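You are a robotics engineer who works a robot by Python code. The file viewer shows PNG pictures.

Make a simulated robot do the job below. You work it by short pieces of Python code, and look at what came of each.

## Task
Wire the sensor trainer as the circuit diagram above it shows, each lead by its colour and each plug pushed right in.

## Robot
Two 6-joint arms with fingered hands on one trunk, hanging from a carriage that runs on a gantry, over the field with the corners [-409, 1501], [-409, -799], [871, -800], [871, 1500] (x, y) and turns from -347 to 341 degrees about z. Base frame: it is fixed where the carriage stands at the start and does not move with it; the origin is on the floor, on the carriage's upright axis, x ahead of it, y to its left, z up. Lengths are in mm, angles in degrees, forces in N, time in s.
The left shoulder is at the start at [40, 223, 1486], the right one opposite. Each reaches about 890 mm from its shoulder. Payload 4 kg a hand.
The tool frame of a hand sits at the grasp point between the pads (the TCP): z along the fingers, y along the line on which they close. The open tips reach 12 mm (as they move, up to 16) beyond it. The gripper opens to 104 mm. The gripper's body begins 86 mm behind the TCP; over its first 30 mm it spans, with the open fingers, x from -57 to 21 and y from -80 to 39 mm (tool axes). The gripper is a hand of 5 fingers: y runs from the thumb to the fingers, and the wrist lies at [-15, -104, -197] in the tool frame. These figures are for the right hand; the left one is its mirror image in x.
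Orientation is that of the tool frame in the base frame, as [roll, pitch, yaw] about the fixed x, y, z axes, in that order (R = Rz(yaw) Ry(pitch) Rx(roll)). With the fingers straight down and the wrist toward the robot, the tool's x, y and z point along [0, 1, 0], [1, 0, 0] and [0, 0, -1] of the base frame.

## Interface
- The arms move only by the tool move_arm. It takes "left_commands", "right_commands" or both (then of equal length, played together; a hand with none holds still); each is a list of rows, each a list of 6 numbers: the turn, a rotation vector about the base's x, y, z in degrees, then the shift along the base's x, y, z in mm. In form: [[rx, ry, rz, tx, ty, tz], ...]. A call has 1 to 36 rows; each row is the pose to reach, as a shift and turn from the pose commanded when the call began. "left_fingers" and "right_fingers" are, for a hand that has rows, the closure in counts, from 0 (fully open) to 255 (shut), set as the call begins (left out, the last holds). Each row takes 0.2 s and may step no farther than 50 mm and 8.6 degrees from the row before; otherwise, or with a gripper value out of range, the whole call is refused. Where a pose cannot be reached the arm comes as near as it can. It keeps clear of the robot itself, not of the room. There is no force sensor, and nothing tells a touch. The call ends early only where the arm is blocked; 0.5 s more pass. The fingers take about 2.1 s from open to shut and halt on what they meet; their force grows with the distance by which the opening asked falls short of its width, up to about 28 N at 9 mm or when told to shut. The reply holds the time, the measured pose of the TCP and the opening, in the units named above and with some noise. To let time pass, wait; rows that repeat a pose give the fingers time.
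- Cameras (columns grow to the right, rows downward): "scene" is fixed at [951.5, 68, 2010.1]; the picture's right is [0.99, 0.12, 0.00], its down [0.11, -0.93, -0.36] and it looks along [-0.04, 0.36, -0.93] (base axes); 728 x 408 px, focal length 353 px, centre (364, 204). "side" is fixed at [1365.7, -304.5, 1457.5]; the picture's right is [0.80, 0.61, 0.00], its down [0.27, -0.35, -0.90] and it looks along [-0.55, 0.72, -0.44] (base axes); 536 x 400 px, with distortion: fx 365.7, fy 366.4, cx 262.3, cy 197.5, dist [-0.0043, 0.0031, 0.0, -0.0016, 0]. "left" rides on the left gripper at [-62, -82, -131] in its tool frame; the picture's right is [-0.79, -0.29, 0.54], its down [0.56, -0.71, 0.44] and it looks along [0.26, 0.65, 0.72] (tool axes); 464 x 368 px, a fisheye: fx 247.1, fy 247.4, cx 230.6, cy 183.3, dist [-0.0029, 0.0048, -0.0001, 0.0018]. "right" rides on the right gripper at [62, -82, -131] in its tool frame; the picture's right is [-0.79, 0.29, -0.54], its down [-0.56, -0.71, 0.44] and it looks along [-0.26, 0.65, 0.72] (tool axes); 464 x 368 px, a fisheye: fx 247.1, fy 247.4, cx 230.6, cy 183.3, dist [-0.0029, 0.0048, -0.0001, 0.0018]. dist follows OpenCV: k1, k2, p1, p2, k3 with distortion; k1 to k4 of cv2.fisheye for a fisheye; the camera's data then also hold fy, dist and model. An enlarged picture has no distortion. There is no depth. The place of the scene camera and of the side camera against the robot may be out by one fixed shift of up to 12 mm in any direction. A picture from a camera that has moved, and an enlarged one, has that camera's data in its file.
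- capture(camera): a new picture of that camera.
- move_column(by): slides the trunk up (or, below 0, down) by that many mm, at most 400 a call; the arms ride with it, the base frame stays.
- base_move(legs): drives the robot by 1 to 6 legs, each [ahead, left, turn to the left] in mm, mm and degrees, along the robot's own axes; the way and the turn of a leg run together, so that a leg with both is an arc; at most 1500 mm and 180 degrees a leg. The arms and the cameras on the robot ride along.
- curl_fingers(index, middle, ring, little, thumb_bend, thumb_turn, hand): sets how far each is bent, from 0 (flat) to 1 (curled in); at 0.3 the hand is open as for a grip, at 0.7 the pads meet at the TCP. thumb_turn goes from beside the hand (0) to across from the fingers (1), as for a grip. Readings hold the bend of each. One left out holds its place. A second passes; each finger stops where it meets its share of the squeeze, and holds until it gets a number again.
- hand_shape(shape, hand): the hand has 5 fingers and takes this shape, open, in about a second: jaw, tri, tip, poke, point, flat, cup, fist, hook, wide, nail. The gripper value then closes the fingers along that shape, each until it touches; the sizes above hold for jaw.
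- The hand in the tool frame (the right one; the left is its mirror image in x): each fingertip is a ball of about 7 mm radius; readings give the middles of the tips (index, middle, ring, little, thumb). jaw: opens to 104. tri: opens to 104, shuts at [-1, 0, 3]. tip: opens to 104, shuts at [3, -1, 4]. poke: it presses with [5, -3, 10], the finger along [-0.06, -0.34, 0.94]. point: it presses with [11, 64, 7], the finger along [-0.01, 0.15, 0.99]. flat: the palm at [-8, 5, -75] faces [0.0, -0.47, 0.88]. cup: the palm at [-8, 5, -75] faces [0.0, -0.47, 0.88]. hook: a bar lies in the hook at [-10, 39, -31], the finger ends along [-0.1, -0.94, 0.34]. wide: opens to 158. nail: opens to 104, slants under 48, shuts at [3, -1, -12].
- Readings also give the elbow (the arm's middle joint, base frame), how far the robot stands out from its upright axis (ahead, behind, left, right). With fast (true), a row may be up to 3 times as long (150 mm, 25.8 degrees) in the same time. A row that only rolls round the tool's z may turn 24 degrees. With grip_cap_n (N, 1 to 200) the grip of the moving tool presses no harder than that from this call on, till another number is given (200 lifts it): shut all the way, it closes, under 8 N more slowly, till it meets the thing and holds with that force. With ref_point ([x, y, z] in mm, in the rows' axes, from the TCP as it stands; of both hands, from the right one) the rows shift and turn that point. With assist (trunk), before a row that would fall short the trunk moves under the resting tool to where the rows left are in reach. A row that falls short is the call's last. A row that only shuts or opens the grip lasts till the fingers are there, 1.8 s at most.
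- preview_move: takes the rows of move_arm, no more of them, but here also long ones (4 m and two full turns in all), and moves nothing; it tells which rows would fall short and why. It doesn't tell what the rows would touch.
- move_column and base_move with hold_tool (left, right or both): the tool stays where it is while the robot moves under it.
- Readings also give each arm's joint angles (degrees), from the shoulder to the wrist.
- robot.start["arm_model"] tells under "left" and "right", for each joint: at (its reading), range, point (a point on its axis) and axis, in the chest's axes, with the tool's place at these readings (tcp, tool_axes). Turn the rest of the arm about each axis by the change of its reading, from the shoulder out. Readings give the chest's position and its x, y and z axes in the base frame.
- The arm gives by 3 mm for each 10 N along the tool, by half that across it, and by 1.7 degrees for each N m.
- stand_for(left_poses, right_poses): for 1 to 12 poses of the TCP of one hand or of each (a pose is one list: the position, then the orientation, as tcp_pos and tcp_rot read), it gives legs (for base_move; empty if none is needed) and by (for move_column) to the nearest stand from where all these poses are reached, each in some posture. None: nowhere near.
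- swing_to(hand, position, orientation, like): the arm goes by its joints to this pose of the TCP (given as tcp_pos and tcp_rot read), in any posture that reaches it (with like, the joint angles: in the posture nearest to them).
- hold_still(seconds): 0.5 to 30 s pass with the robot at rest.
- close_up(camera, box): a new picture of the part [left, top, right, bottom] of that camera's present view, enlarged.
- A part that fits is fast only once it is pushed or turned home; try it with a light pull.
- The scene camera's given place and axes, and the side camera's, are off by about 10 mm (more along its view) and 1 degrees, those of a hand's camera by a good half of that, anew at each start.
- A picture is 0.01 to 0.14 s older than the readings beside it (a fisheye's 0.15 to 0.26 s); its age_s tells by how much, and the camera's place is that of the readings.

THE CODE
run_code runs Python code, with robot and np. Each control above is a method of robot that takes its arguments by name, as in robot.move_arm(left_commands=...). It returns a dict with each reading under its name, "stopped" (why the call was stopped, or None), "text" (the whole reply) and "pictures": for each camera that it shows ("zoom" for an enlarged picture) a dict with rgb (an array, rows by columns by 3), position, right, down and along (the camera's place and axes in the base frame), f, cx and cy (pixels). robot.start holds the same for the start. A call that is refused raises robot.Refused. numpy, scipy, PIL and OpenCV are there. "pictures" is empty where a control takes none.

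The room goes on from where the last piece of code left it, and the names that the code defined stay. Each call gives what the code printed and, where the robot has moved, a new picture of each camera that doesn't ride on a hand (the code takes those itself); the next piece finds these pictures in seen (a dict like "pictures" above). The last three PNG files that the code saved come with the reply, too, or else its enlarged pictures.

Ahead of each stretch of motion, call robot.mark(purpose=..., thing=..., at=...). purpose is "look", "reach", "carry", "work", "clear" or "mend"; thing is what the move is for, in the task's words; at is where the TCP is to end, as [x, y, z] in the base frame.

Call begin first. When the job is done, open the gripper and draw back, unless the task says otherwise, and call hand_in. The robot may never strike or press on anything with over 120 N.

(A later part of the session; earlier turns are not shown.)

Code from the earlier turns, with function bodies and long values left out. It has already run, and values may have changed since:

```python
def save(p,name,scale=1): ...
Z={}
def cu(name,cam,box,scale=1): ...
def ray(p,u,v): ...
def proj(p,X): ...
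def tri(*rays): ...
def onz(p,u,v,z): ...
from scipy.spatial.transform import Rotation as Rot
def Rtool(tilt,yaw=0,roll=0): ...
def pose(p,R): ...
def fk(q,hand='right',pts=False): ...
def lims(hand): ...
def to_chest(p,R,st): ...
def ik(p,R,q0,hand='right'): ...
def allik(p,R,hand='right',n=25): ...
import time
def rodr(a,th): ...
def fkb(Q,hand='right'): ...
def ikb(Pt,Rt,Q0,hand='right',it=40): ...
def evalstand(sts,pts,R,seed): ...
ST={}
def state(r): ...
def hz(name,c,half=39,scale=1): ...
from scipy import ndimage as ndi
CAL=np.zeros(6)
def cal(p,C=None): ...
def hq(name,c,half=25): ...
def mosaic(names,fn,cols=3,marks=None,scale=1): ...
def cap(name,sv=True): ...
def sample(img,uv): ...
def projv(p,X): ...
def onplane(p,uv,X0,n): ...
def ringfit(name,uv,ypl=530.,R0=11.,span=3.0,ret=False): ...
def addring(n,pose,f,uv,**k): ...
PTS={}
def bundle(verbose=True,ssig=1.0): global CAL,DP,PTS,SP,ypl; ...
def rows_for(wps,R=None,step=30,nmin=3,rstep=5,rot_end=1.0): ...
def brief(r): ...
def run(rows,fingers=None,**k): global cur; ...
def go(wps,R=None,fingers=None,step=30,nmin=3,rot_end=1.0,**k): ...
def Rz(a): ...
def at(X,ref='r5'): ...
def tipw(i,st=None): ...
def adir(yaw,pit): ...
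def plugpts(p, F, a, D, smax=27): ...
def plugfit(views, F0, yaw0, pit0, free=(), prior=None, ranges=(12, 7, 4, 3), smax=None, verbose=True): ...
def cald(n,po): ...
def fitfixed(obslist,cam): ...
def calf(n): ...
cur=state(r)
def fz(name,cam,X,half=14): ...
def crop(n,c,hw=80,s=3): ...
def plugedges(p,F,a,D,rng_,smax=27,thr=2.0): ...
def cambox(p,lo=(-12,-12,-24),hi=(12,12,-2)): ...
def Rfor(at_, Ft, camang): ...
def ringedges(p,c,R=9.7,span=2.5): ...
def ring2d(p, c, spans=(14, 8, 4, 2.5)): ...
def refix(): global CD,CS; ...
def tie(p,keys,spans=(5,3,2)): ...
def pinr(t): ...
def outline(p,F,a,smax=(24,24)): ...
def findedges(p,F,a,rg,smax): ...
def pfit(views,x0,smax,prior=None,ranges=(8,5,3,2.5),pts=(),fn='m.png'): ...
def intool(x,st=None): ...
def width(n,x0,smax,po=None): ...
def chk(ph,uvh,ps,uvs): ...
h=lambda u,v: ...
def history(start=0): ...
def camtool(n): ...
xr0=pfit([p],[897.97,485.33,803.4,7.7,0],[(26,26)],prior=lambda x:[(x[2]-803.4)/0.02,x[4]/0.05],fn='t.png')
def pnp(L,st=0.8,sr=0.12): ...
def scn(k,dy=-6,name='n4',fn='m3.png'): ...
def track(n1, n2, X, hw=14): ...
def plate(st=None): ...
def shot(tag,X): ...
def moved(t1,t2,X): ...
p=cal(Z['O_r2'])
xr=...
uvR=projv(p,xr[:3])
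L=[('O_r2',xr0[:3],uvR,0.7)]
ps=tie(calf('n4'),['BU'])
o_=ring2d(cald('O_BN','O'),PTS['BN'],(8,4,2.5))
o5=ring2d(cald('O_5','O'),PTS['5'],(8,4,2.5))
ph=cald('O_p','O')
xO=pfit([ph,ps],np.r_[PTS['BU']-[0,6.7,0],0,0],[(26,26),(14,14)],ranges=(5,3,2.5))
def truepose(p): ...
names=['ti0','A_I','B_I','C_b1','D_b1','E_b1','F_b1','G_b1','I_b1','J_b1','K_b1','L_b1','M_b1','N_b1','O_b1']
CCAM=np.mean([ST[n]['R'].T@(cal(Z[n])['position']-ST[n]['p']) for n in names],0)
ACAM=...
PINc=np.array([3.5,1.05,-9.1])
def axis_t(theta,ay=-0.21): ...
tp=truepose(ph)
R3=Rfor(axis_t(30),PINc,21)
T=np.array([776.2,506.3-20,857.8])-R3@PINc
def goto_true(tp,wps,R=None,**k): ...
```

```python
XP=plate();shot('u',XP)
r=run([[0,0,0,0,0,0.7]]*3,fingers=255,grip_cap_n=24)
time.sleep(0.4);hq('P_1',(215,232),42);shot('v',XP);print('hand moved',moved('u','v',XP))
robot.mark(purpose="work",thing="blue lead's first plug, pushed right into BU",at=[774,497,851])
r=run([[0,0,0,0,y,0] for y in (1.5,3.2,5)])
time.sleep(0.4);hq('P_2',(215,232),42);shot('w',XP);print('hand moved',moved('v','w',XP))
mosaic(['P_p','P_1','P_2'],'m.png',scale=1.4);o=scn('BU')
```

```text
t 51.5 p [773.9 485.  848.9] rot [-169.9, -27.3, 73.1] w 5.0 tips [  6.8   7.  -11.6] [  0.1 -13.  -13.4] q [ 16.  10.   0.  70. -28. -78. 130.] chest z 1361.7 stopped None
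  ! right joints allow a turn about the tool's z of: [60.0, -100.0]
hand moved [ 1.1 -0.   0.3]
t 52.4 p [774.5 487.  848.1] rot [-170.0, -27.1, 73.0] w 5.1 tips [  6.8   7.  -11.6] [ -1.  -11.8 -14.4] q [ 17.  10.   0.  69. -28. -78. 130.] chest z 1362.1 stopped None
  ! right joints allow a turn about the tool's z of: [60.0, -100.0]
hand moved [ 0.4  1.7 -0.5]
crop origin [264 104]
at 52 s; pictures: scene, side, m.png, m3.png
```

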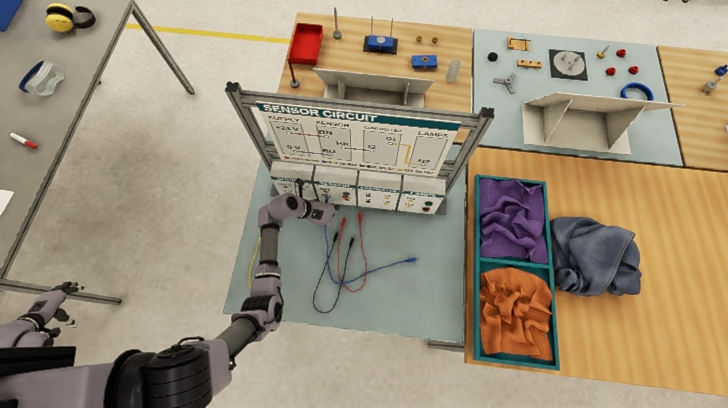

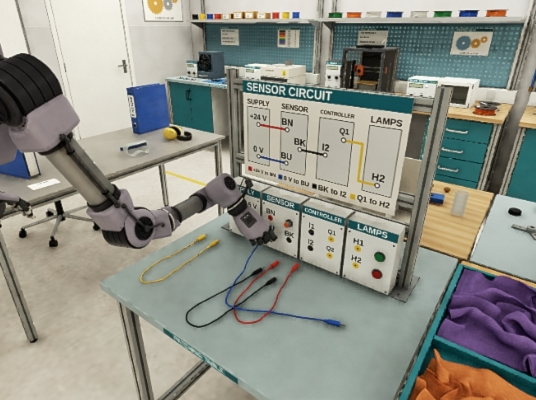

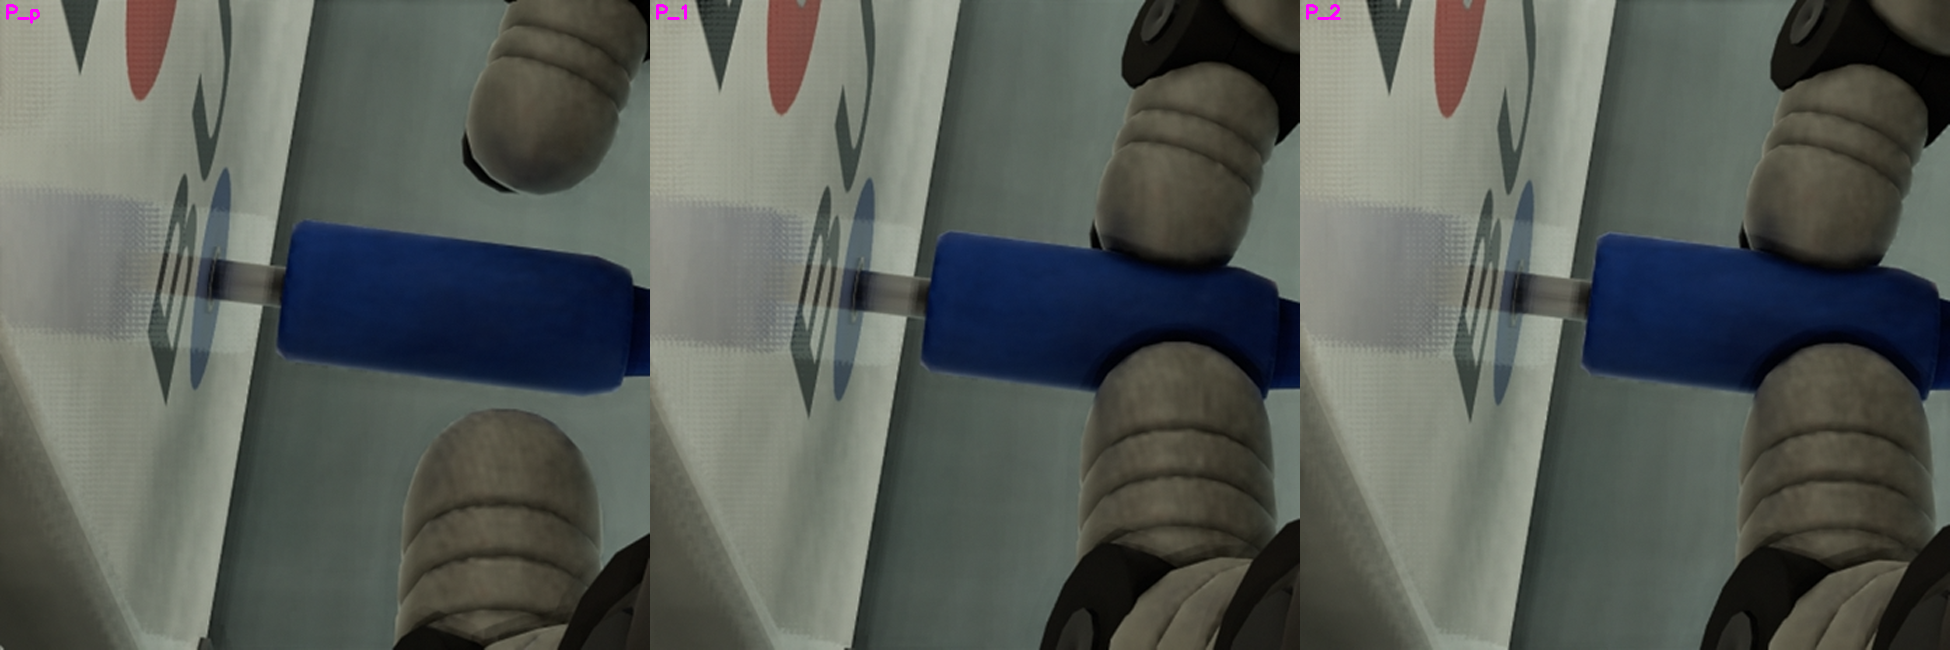

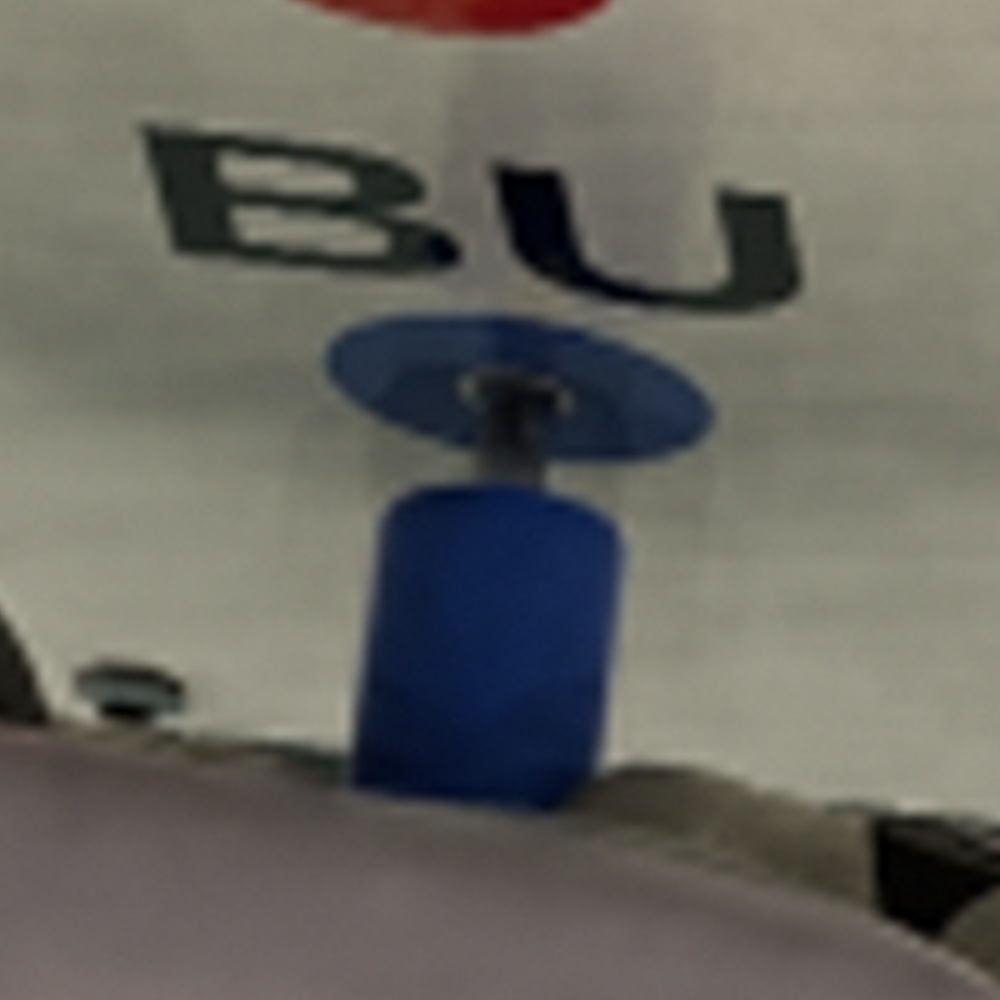

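```python
r=run([[0,0,0,-0.2,1.5,0.5],[0,0,0,-0.3,3,0.9],[0,0,0,-0.4,4,1.2]])
time.sleep(0.4);hq('P_3',(215,232),42);shot('x',XP);print('hand moved',moved('w','x',XP))
mosaic(['P_1','P_2','P_3'],'m.png',scale=1.4);o=scn('BU')
```

```text
t 53.3 p [775.7 489.3 848.5] rot [-170.1, -27.1, 72.8] w 5.4 tips [  6.8   7.  -11.6] [ -1.6 -12.5 -14. ] q [ 17.  10.   0.  68. -28. -78. 130.] chest z 1362.1 stopped None
  ! right joints allow a turn about the tool's z of: [60.0, -100.0]
hand moved [-0.3  1.3 -0.1]
crop origin [264 104]
at 53 s; pictures: scene, side, m.png, m3.png
```

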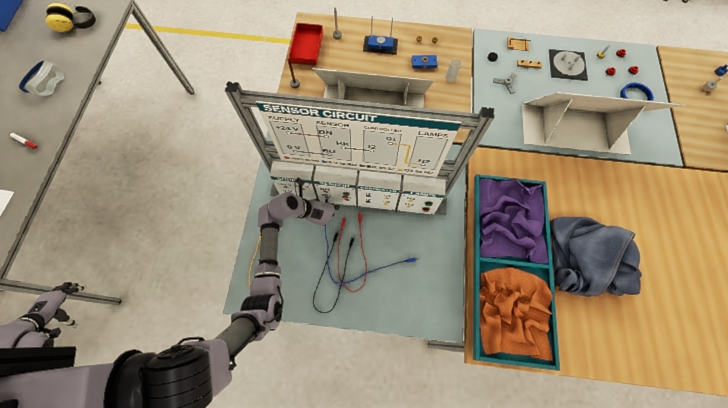

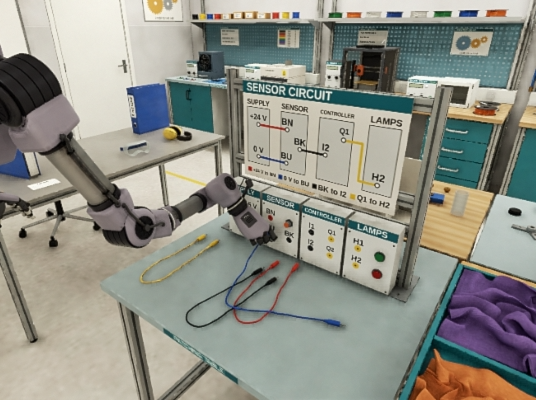

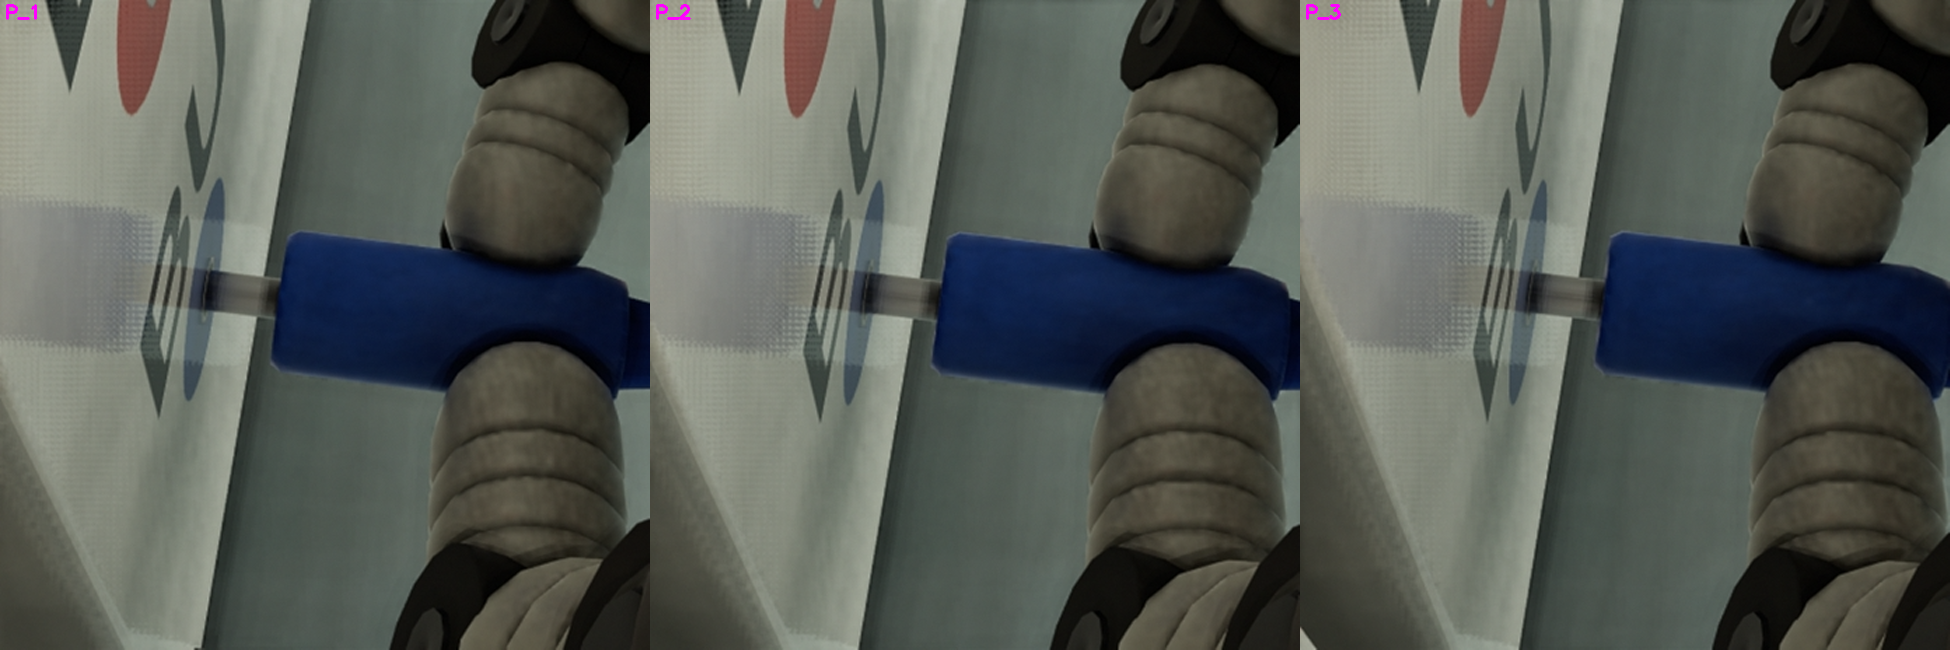

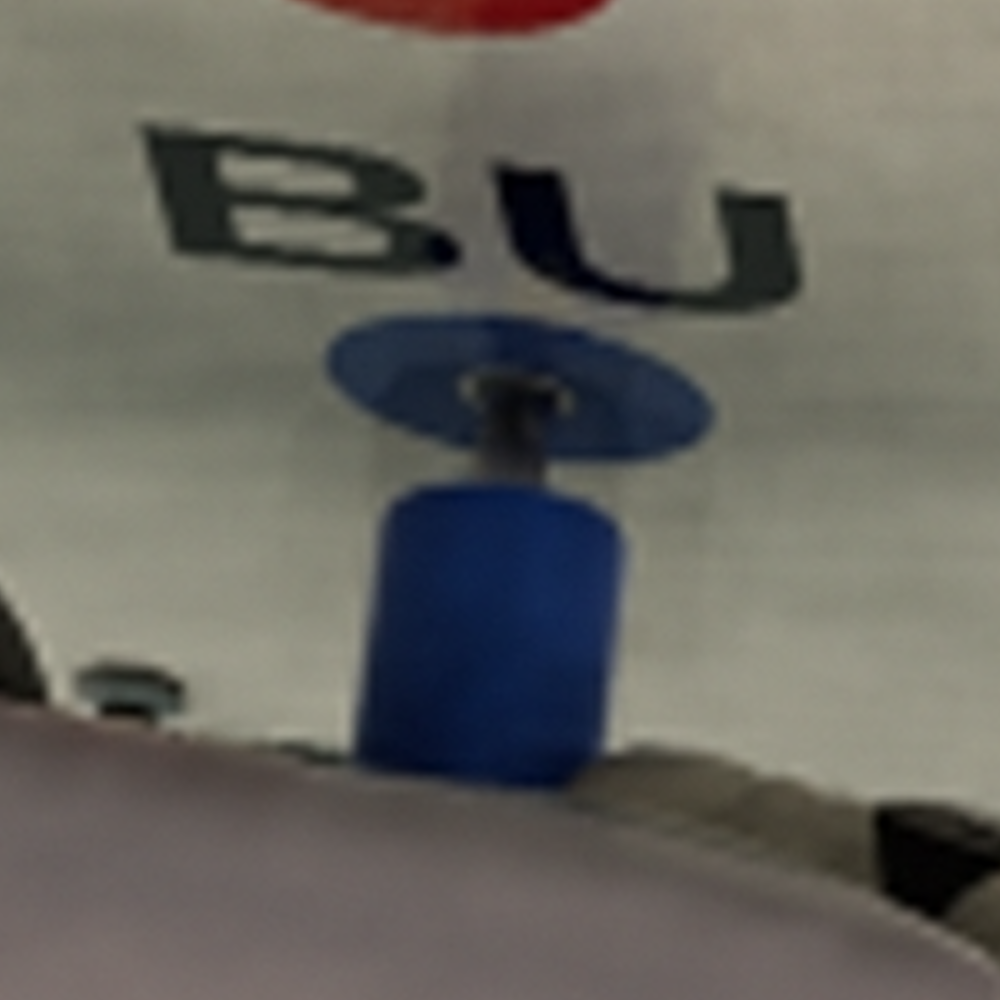

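```python
def locate(tag,keys,ref=None,extra=(),st=1.5,half=28):
    # hand camera pose against the socket rings
    cap('ref',False);L=list(extra);d=np.zeros(6) if not extra else pnp(L,st)
    for k in keys: hq(tag+k,proj(cal(Z['ref'],CAL+d),PTS[k]),half)
    return [tag+k for k in keys]
def ringsearch(p,c,R=60):
    # coarse search of the ring by its outline contrast
    th=np.linspace(0,2*np.pi,48,endpoint=False);U=np.c_[np.cos(th),0*th,np.sin(th)]
    uv=projv(p,c+9.7*U);tg=projv(p,c+9.7*np.c_[np.cos(th+.01),0*th,np.sin(th+.01)])-uv;tg/=np.linalg.norm(tg,axis=1,keepdims=True)
    nn=np.c_[-tg[:,1],tg[:,0]];nn*=np.sign(((uv-projv(p,c))*nn).sum(1))[:,None]
    img=ndi.gaussian_filter(p['rgb'].min(-1).astype(float),1.0)
    g=np.mgrid[-R:R+1:2,-R:R+1:2].reshape(2,-1).T.astype(float)
    S=lambda P:ndi.map_coordinates(img,[P[...,1],P[...,0]],order=1,mode='nearest')
    sc=np.minimum(S(uv[None]+3*nn+g[:,None])-S(uv[None]-3*nn+g[:,None]),40).mean(1)
    return g[sc.argmax()],sc.max()
def ringfind(n,k,d=None,R=60):
    p=cal(Z[n],CAL+(0 if d is None else d));s,q=ringsearch(p,PTS[k],R);p['cx']+=s[0];p['cy']+=s[1]
    uv,x,med,ninl=ring2d(p,PTS[k],(5,3,2.5));print(' ring',n,k,(s+x[:2]).round(1).tolist(),'scale',x[2].round(3),'med',med.round(2),ninl,'q',q.round());return uv
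nm=locate('Q_',['BU','BN','BK','5'])
L=[(n,PTS[n[2:]],ringfind(n,n[2:]),1.0) for n in nm]
DP['Q']=pnp(L,st=2)
ph=cald('P_3','Q');ph['skip']=(1,2);ps=tie(calf('n4'),['BN']);ps['skip']=(1,2)
xQ=pfit([ph,ps],np.r_[PTS['BU']-[0,6.6,0.7],1.5,1],[(13,13),(12,12)],ranges=(5,3,2.5));print(PTS['BU'],ph['position'])
tp=truepose(ph);print(tp['p'],cur['p']);intool(xQ,tp);pc,Rc=history(17);print(pc)
```

```text
ring Q_BU BU [16.8, 22.5] scale -0.002 med 0.49 66 q 38.0
 ring Q_BN BN [22.0, 27.3] scale -0.008 med 1.04 35 q 40.0
 ring Q_BK BK [13.6, 14.5] scale -0.013 med 0.27 72 q 40.0
 ring Q_5 5 [24.6, 18.7] scale -0.138 med 0.39 34 q 19.0
pnp [-1.12, -1.7, -0.58] [0.02, -0.1, 0.04] res [-0.2, -3.9, 0.3, 0.6, -0.3, 2.4, -0.0, 0.7, -0.6, -0.9, -0.3, 0.2, -0.9, 0.3]
F [776.23, 506.38, 857.23] yaw/pitch [1.6, 2.8] tip [775.85, 520.31, 857.92] [(41, 24, 0.85), (26, 23, 0.37)]
[776.2 512.9 858.4] [ 720.   497.4 1008.1]
[774.3 489.1 848.9] [775.7 489.3 848.5]
in tool F [19.01, -3.15, 0.95] axis [0.864, -0.249, 0.437] theta 26.8 pinch [3.5, 1.31, -6.89]
17 cmd [  0.1  19.1 -13.9] err [0.5 1.  0.6] roterr [-0.35, -0.14, -0.03] dq [-1.9 -2.4 -4.3 -9.9 12.9  8.7]
18 cmd [0.  0.  0.7] err [ 1.1 -1.  -0.6] roterr [-0.45, -0.11, 0.07] dq [ 0.   0.1  0.   0.1 -0.1  0. ]
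19 cmd [0. 5. 0.] err [ 1.7 -4.  -1.4] roterr [-0.67, -0.14, -0.08] dq [ 0.7  0.  -1.   0.   0.1  0. ]
20 cmd [-0.4  4.   1.2] err [ 3.3 -5.7 -2.2] roterr [-0.69, -0.22, -0.32] dq [ 0.4  0.  -0.6 -0.1  0.1  0.1]
[772.4 495.  850.7]
at 53 s; pictures: m.png
```

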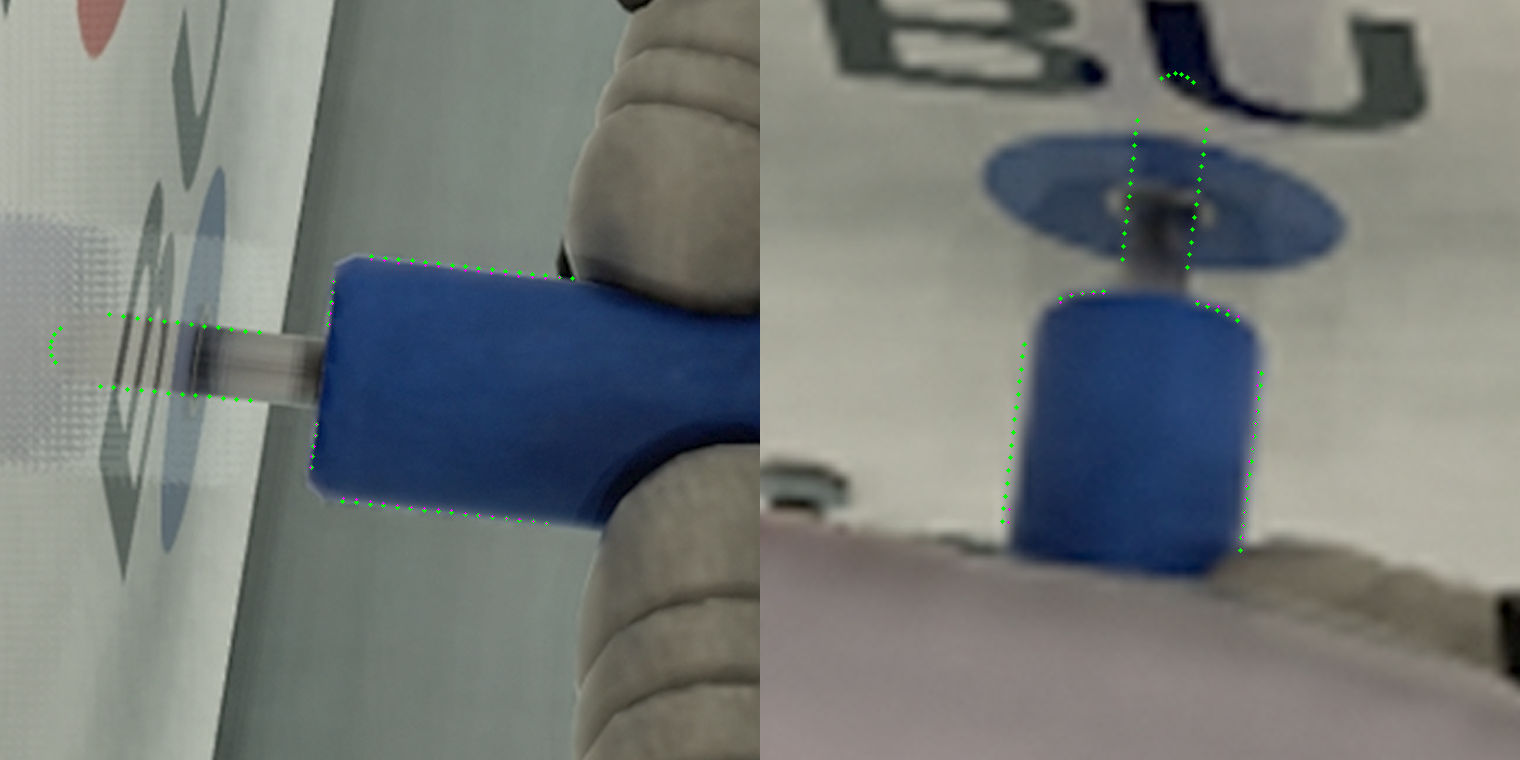

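```python
r=run([[0,0,0,-0.6,0,0.9],[0,0,0,-1.2,0,1.8],[0,0,0,-1.6,0,2.5]])
time.sleep(0.4);hq('P_4',(215,232),42);shot('y',XP);print('hand moved',moved('x','y',XP))
mosaic(['P_2','P_3','P_4'],'m.png',scale=1.4);o=scn('BU')
```

```text
t 54.1 p [773.  489.  850.9] rot [-170.2, -27.1, 72.8] w 5.3 tips [  6.5   7.8 -12. ] [ -1.6 -12.5 -14. ] q [ 17.  10.   0.  68. -28. -78. 129.] chest z 1362.0 stopped None
  ! right joints allow a turn about the tool's z of: [60.0, -100.0]
hand moved [-1.   1.9  2.2]
crop origin [264 104]
at 54 s; pictures: scene, side, m.png, m3.png
```

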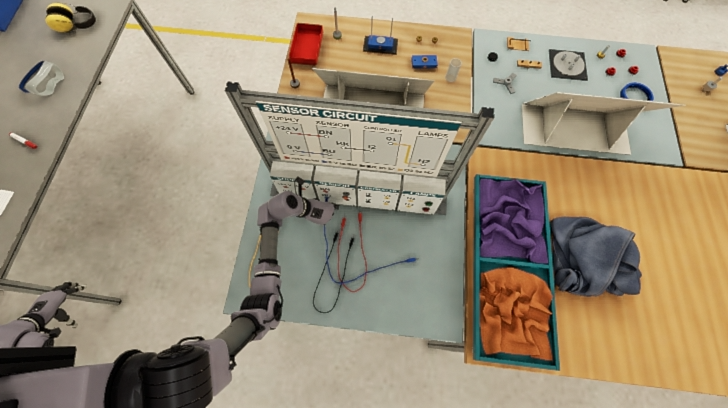

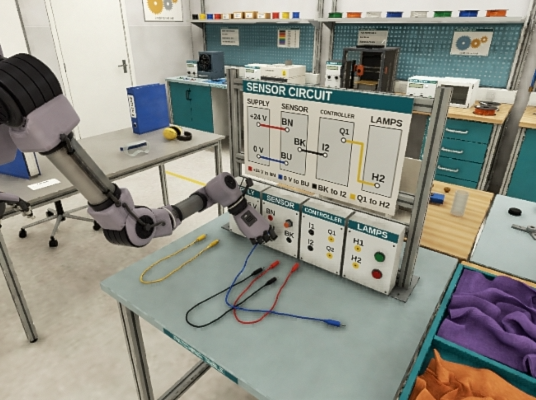

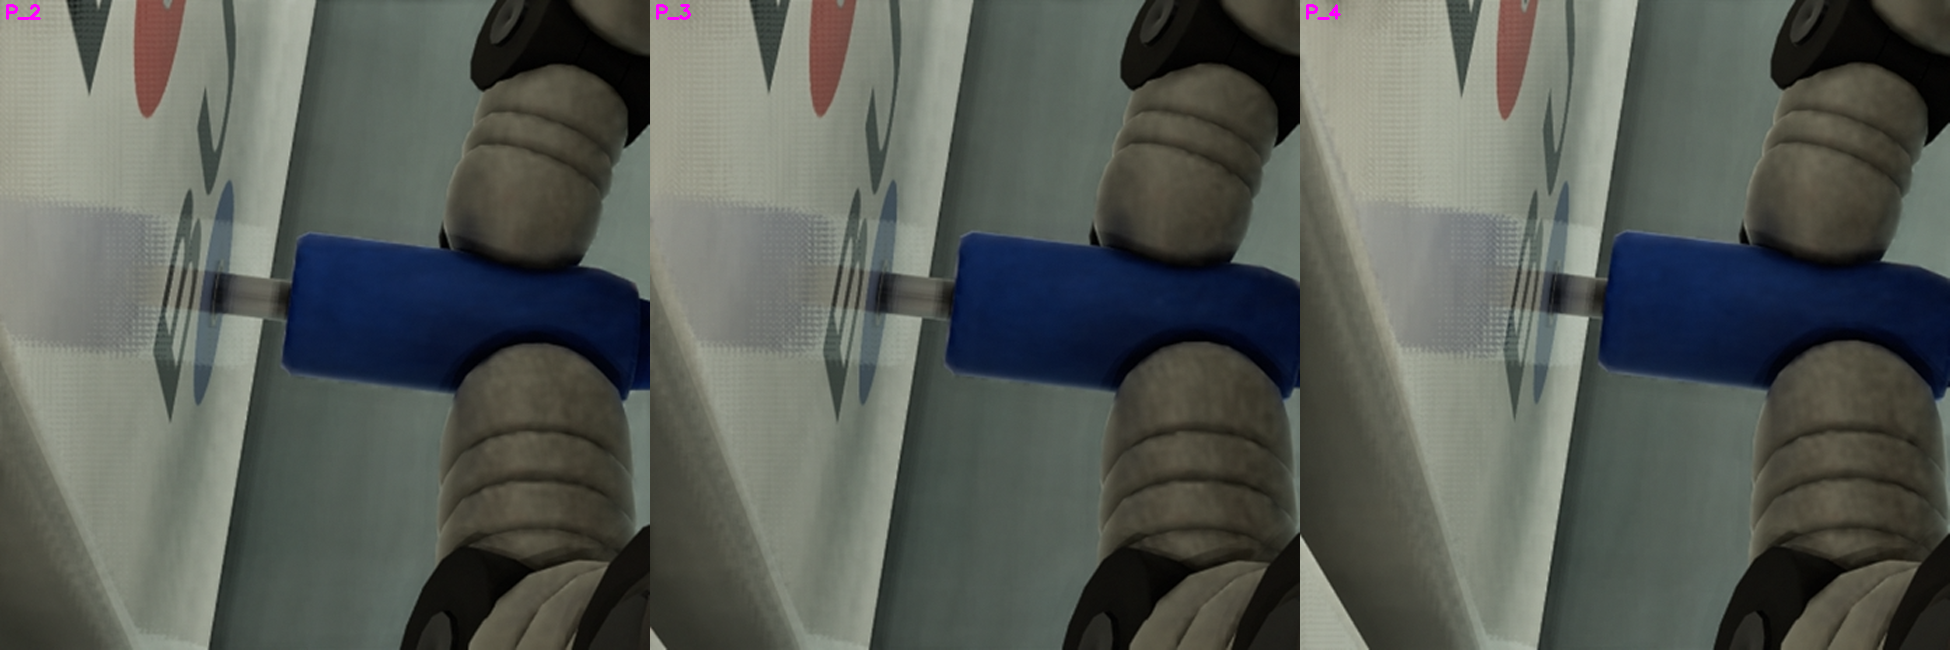

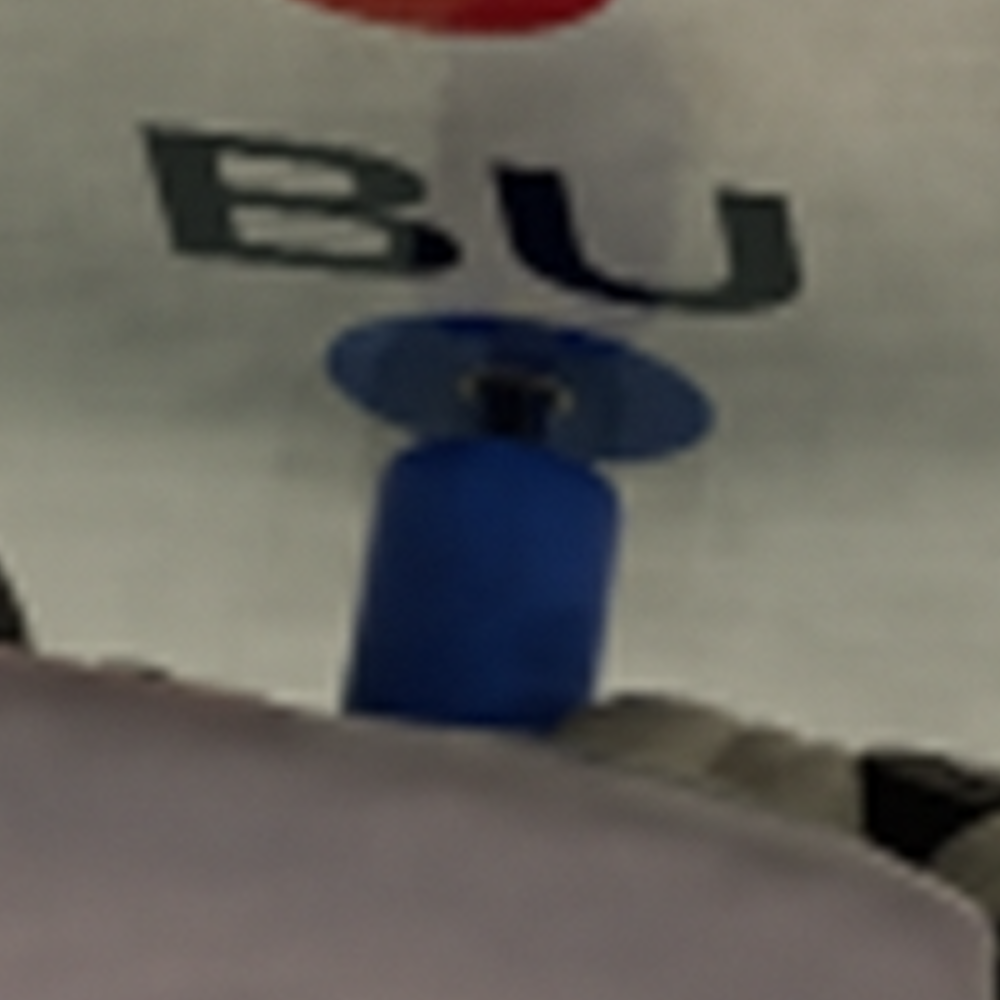

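```python
def seat(tag,k,keys,x0,tiek,smax=((13,13),(12,12)),c=(215,232),half=42):
    hq(tag+'p',c,half);nm=locate(tag,keys)
    L=[(n,PTS[n[len(tag):]],ringfind(n,n[len(tag):]),1.0) for n in nm]
    DP[tag]=pnp(L,st=2);fz('n4','scene',PTS[k]+[0,-6,0],14)
    ph=cald(tag+'p',tag);ph['skip']=(1,2);ps=tie(calf('n4'),[tiek]);ps['skip']=(1,2)
    x=pfit([ph,ps],x0,list(smax),ranges=(6,4,3,2.5));print('socket',PTS[k],'gap',round(PTS[k][1]-x[1],2),'cam',ph['position'])
    tp=truepose(ph);pc,Rc=history(99);print('true tcp',tp['p'],'reading',cur['p'],'true-cmd',tp['p']-pc);intool(x,tp);return x,tp
x,tp=seat('R_','BU',['BU','BK'],np.r_[PTS['BU']-[0,4.9,0.3],0.5,0.5],'BN')
```

```text
ring R_BU BU [20.4, 9.2] scale 0.002 med 0.63 62 q 38.0
 ring R_BK BK [16.3, -0.7] scale -0.006 med 0.37 72 q 39.0
pnp [-2.14, -0.4, 2.39] [-0.02, 0.01, 0.06] res [-0.4, -0.2, 0.4, 0.3, -1.1, -0.2, 1.2, -0.2, 0.1, 0.5]
F [776.05, 508.17, 857.89] yaw/pitch [1.1, 2.5] tip [775.78, 522.11, 858.5] [(27, 25, 0.13), (32, 21, 0.55)]
socket [776.2 512.9 858.4] gap 4.76 cam [ 720.1  499.7 1008.4]
true tcp [774.3 491.1 849.2] reading [773.  489.  850.9] true-cmd [ 3.5 -3.9 -3.9]
in tool F [18.92, -3.34, 0.52] axis [0.865, -0.241, 0.44] theta 27.0 pinch [3.5, 0.95, -7.32]
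at 54 s; pictures: m.png
```

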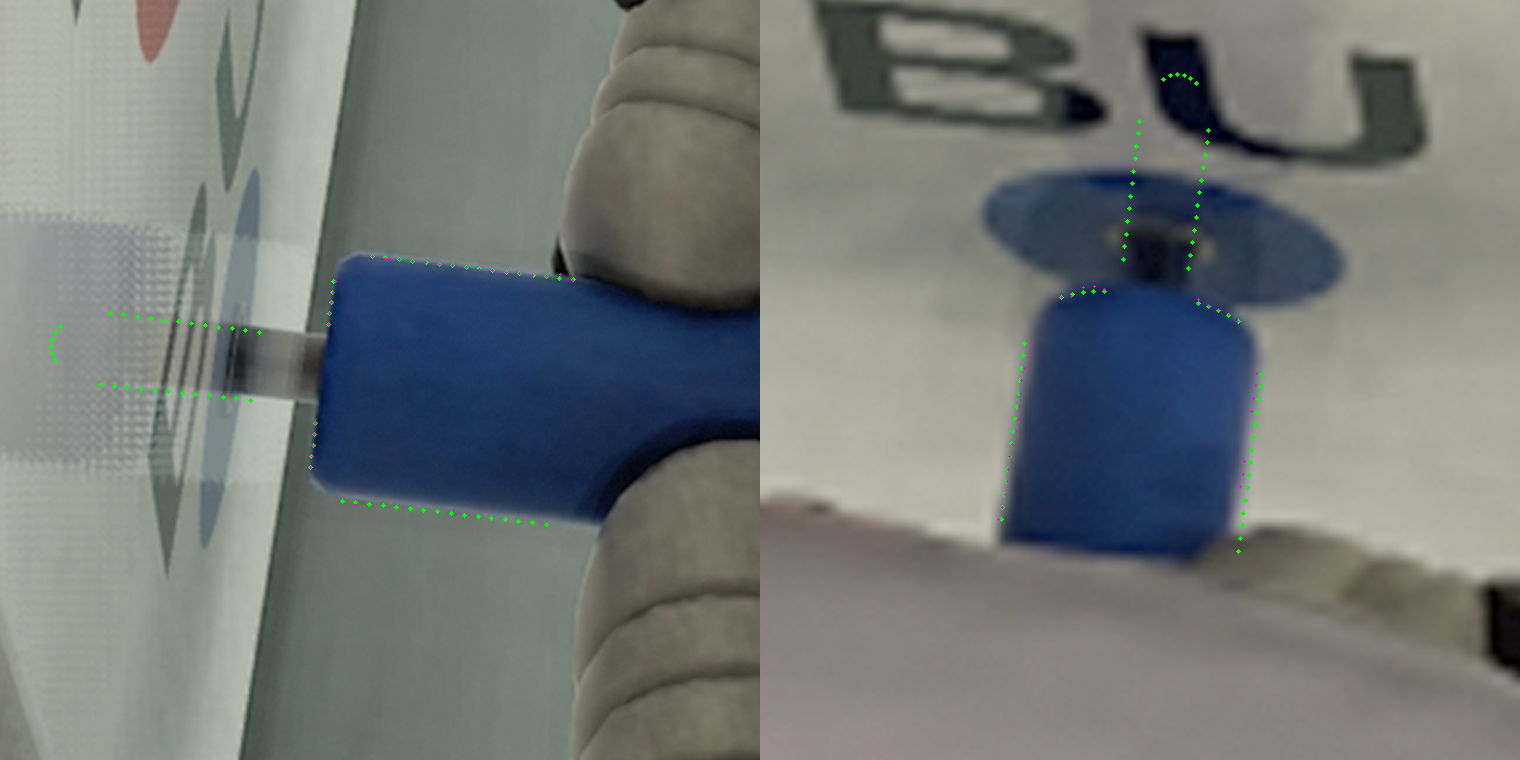

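```python
r=run([[0,0,0,-0.3,1,0.5],[0,0,0,-0.6,2,1.0],[0,0,0,-0.8,3,1.3],[0,0,0,-0.8,4,1.3]])
time.sleep(0.4);hq('P_5',(215,232),42);shot('z',XP);print('hand moved',moved('y','z',XP))
mosaic(['P_3','P_4','P_5'],'m.png',scale=1.4);o=scn('BU')
```

```text
t 55.2 p [772.9 491.2 850.1] rot [-170.2, -27.0, 72.9] w 5.3 tips [  6.5   7.8 -12. ] [ -1.1 -12.5 -14.2] q [ 18.  10.   0.  68. -28. -78. 129.] chest z 1362.1 stopped None
  ! right joints allow a turn about the tool's z of: [60.0, -100.0]
hand moved [-0.9  2.9  0.8]
crop origin [264 104]
at 55 s; pictures: scene, side, m.png, m3.png
```

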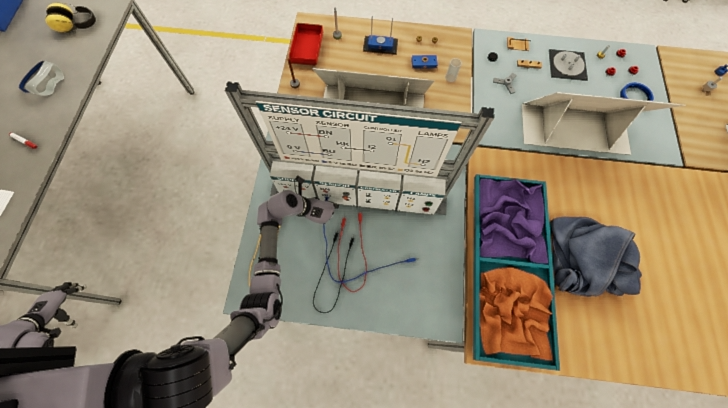

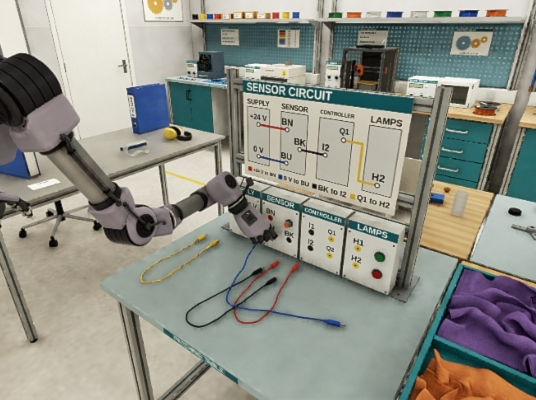

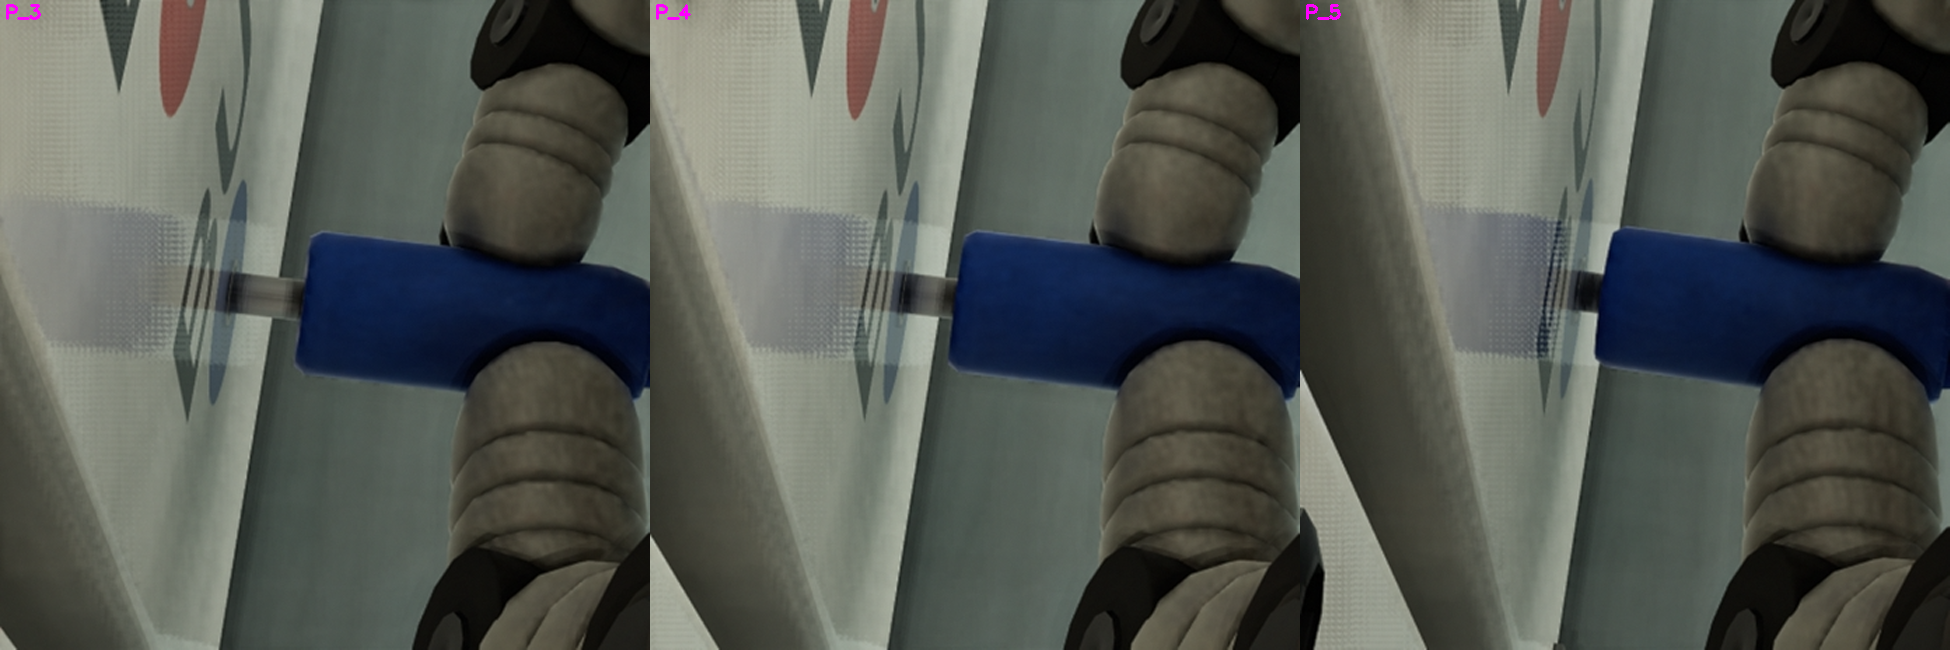

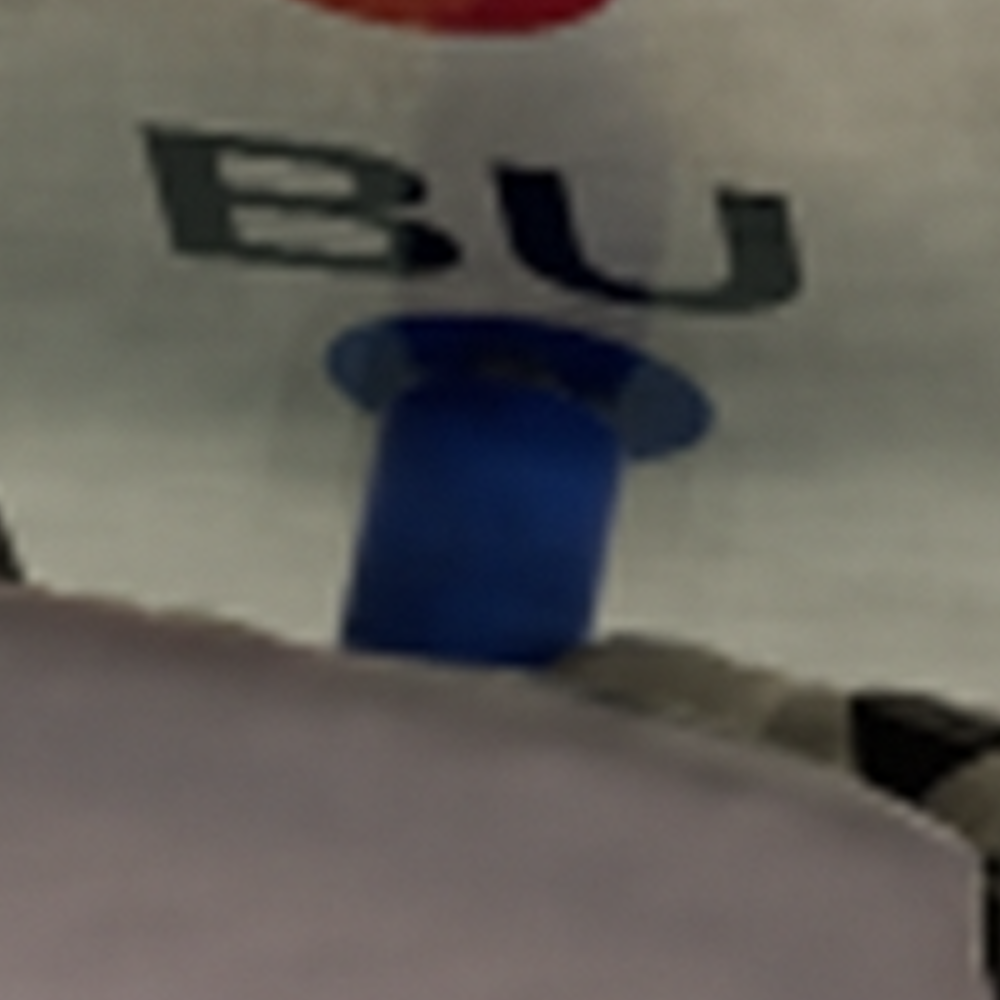

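```python
r=run([[0,0,0,-0.1,1.5,0.2],[0,0,0,-0.2,3,0.4],[0,0,0,-0.2,4,0.5]])
time.sleep(0.4);hq('P_6',(215,232),42);shot('u',XP);print('hand moved',moved('z','u',XP))
mosaic(['P_4','P_5','P_6'],'m.png',scale=1.4);o=scn('BU')
```

```text
t 56.0 p [772.5 494.4 851.2] rot [-170.2, -26.8, 72.8] w 5.4 tips [  6.5   7.8 -12. ] [ -0.5 -11.2 -13.9] q [ 19.  10.   0.  67. -28. -78. 129.] chest z 1361.7 stopped None
  ! right joints allow a turn about the tool's z of: [60.0, -100.0]
hand moved [-0.1  2.3  0.4]
crop origin [264 104]
at 56 s; pictures: scene, side, m.png, m3.png
```

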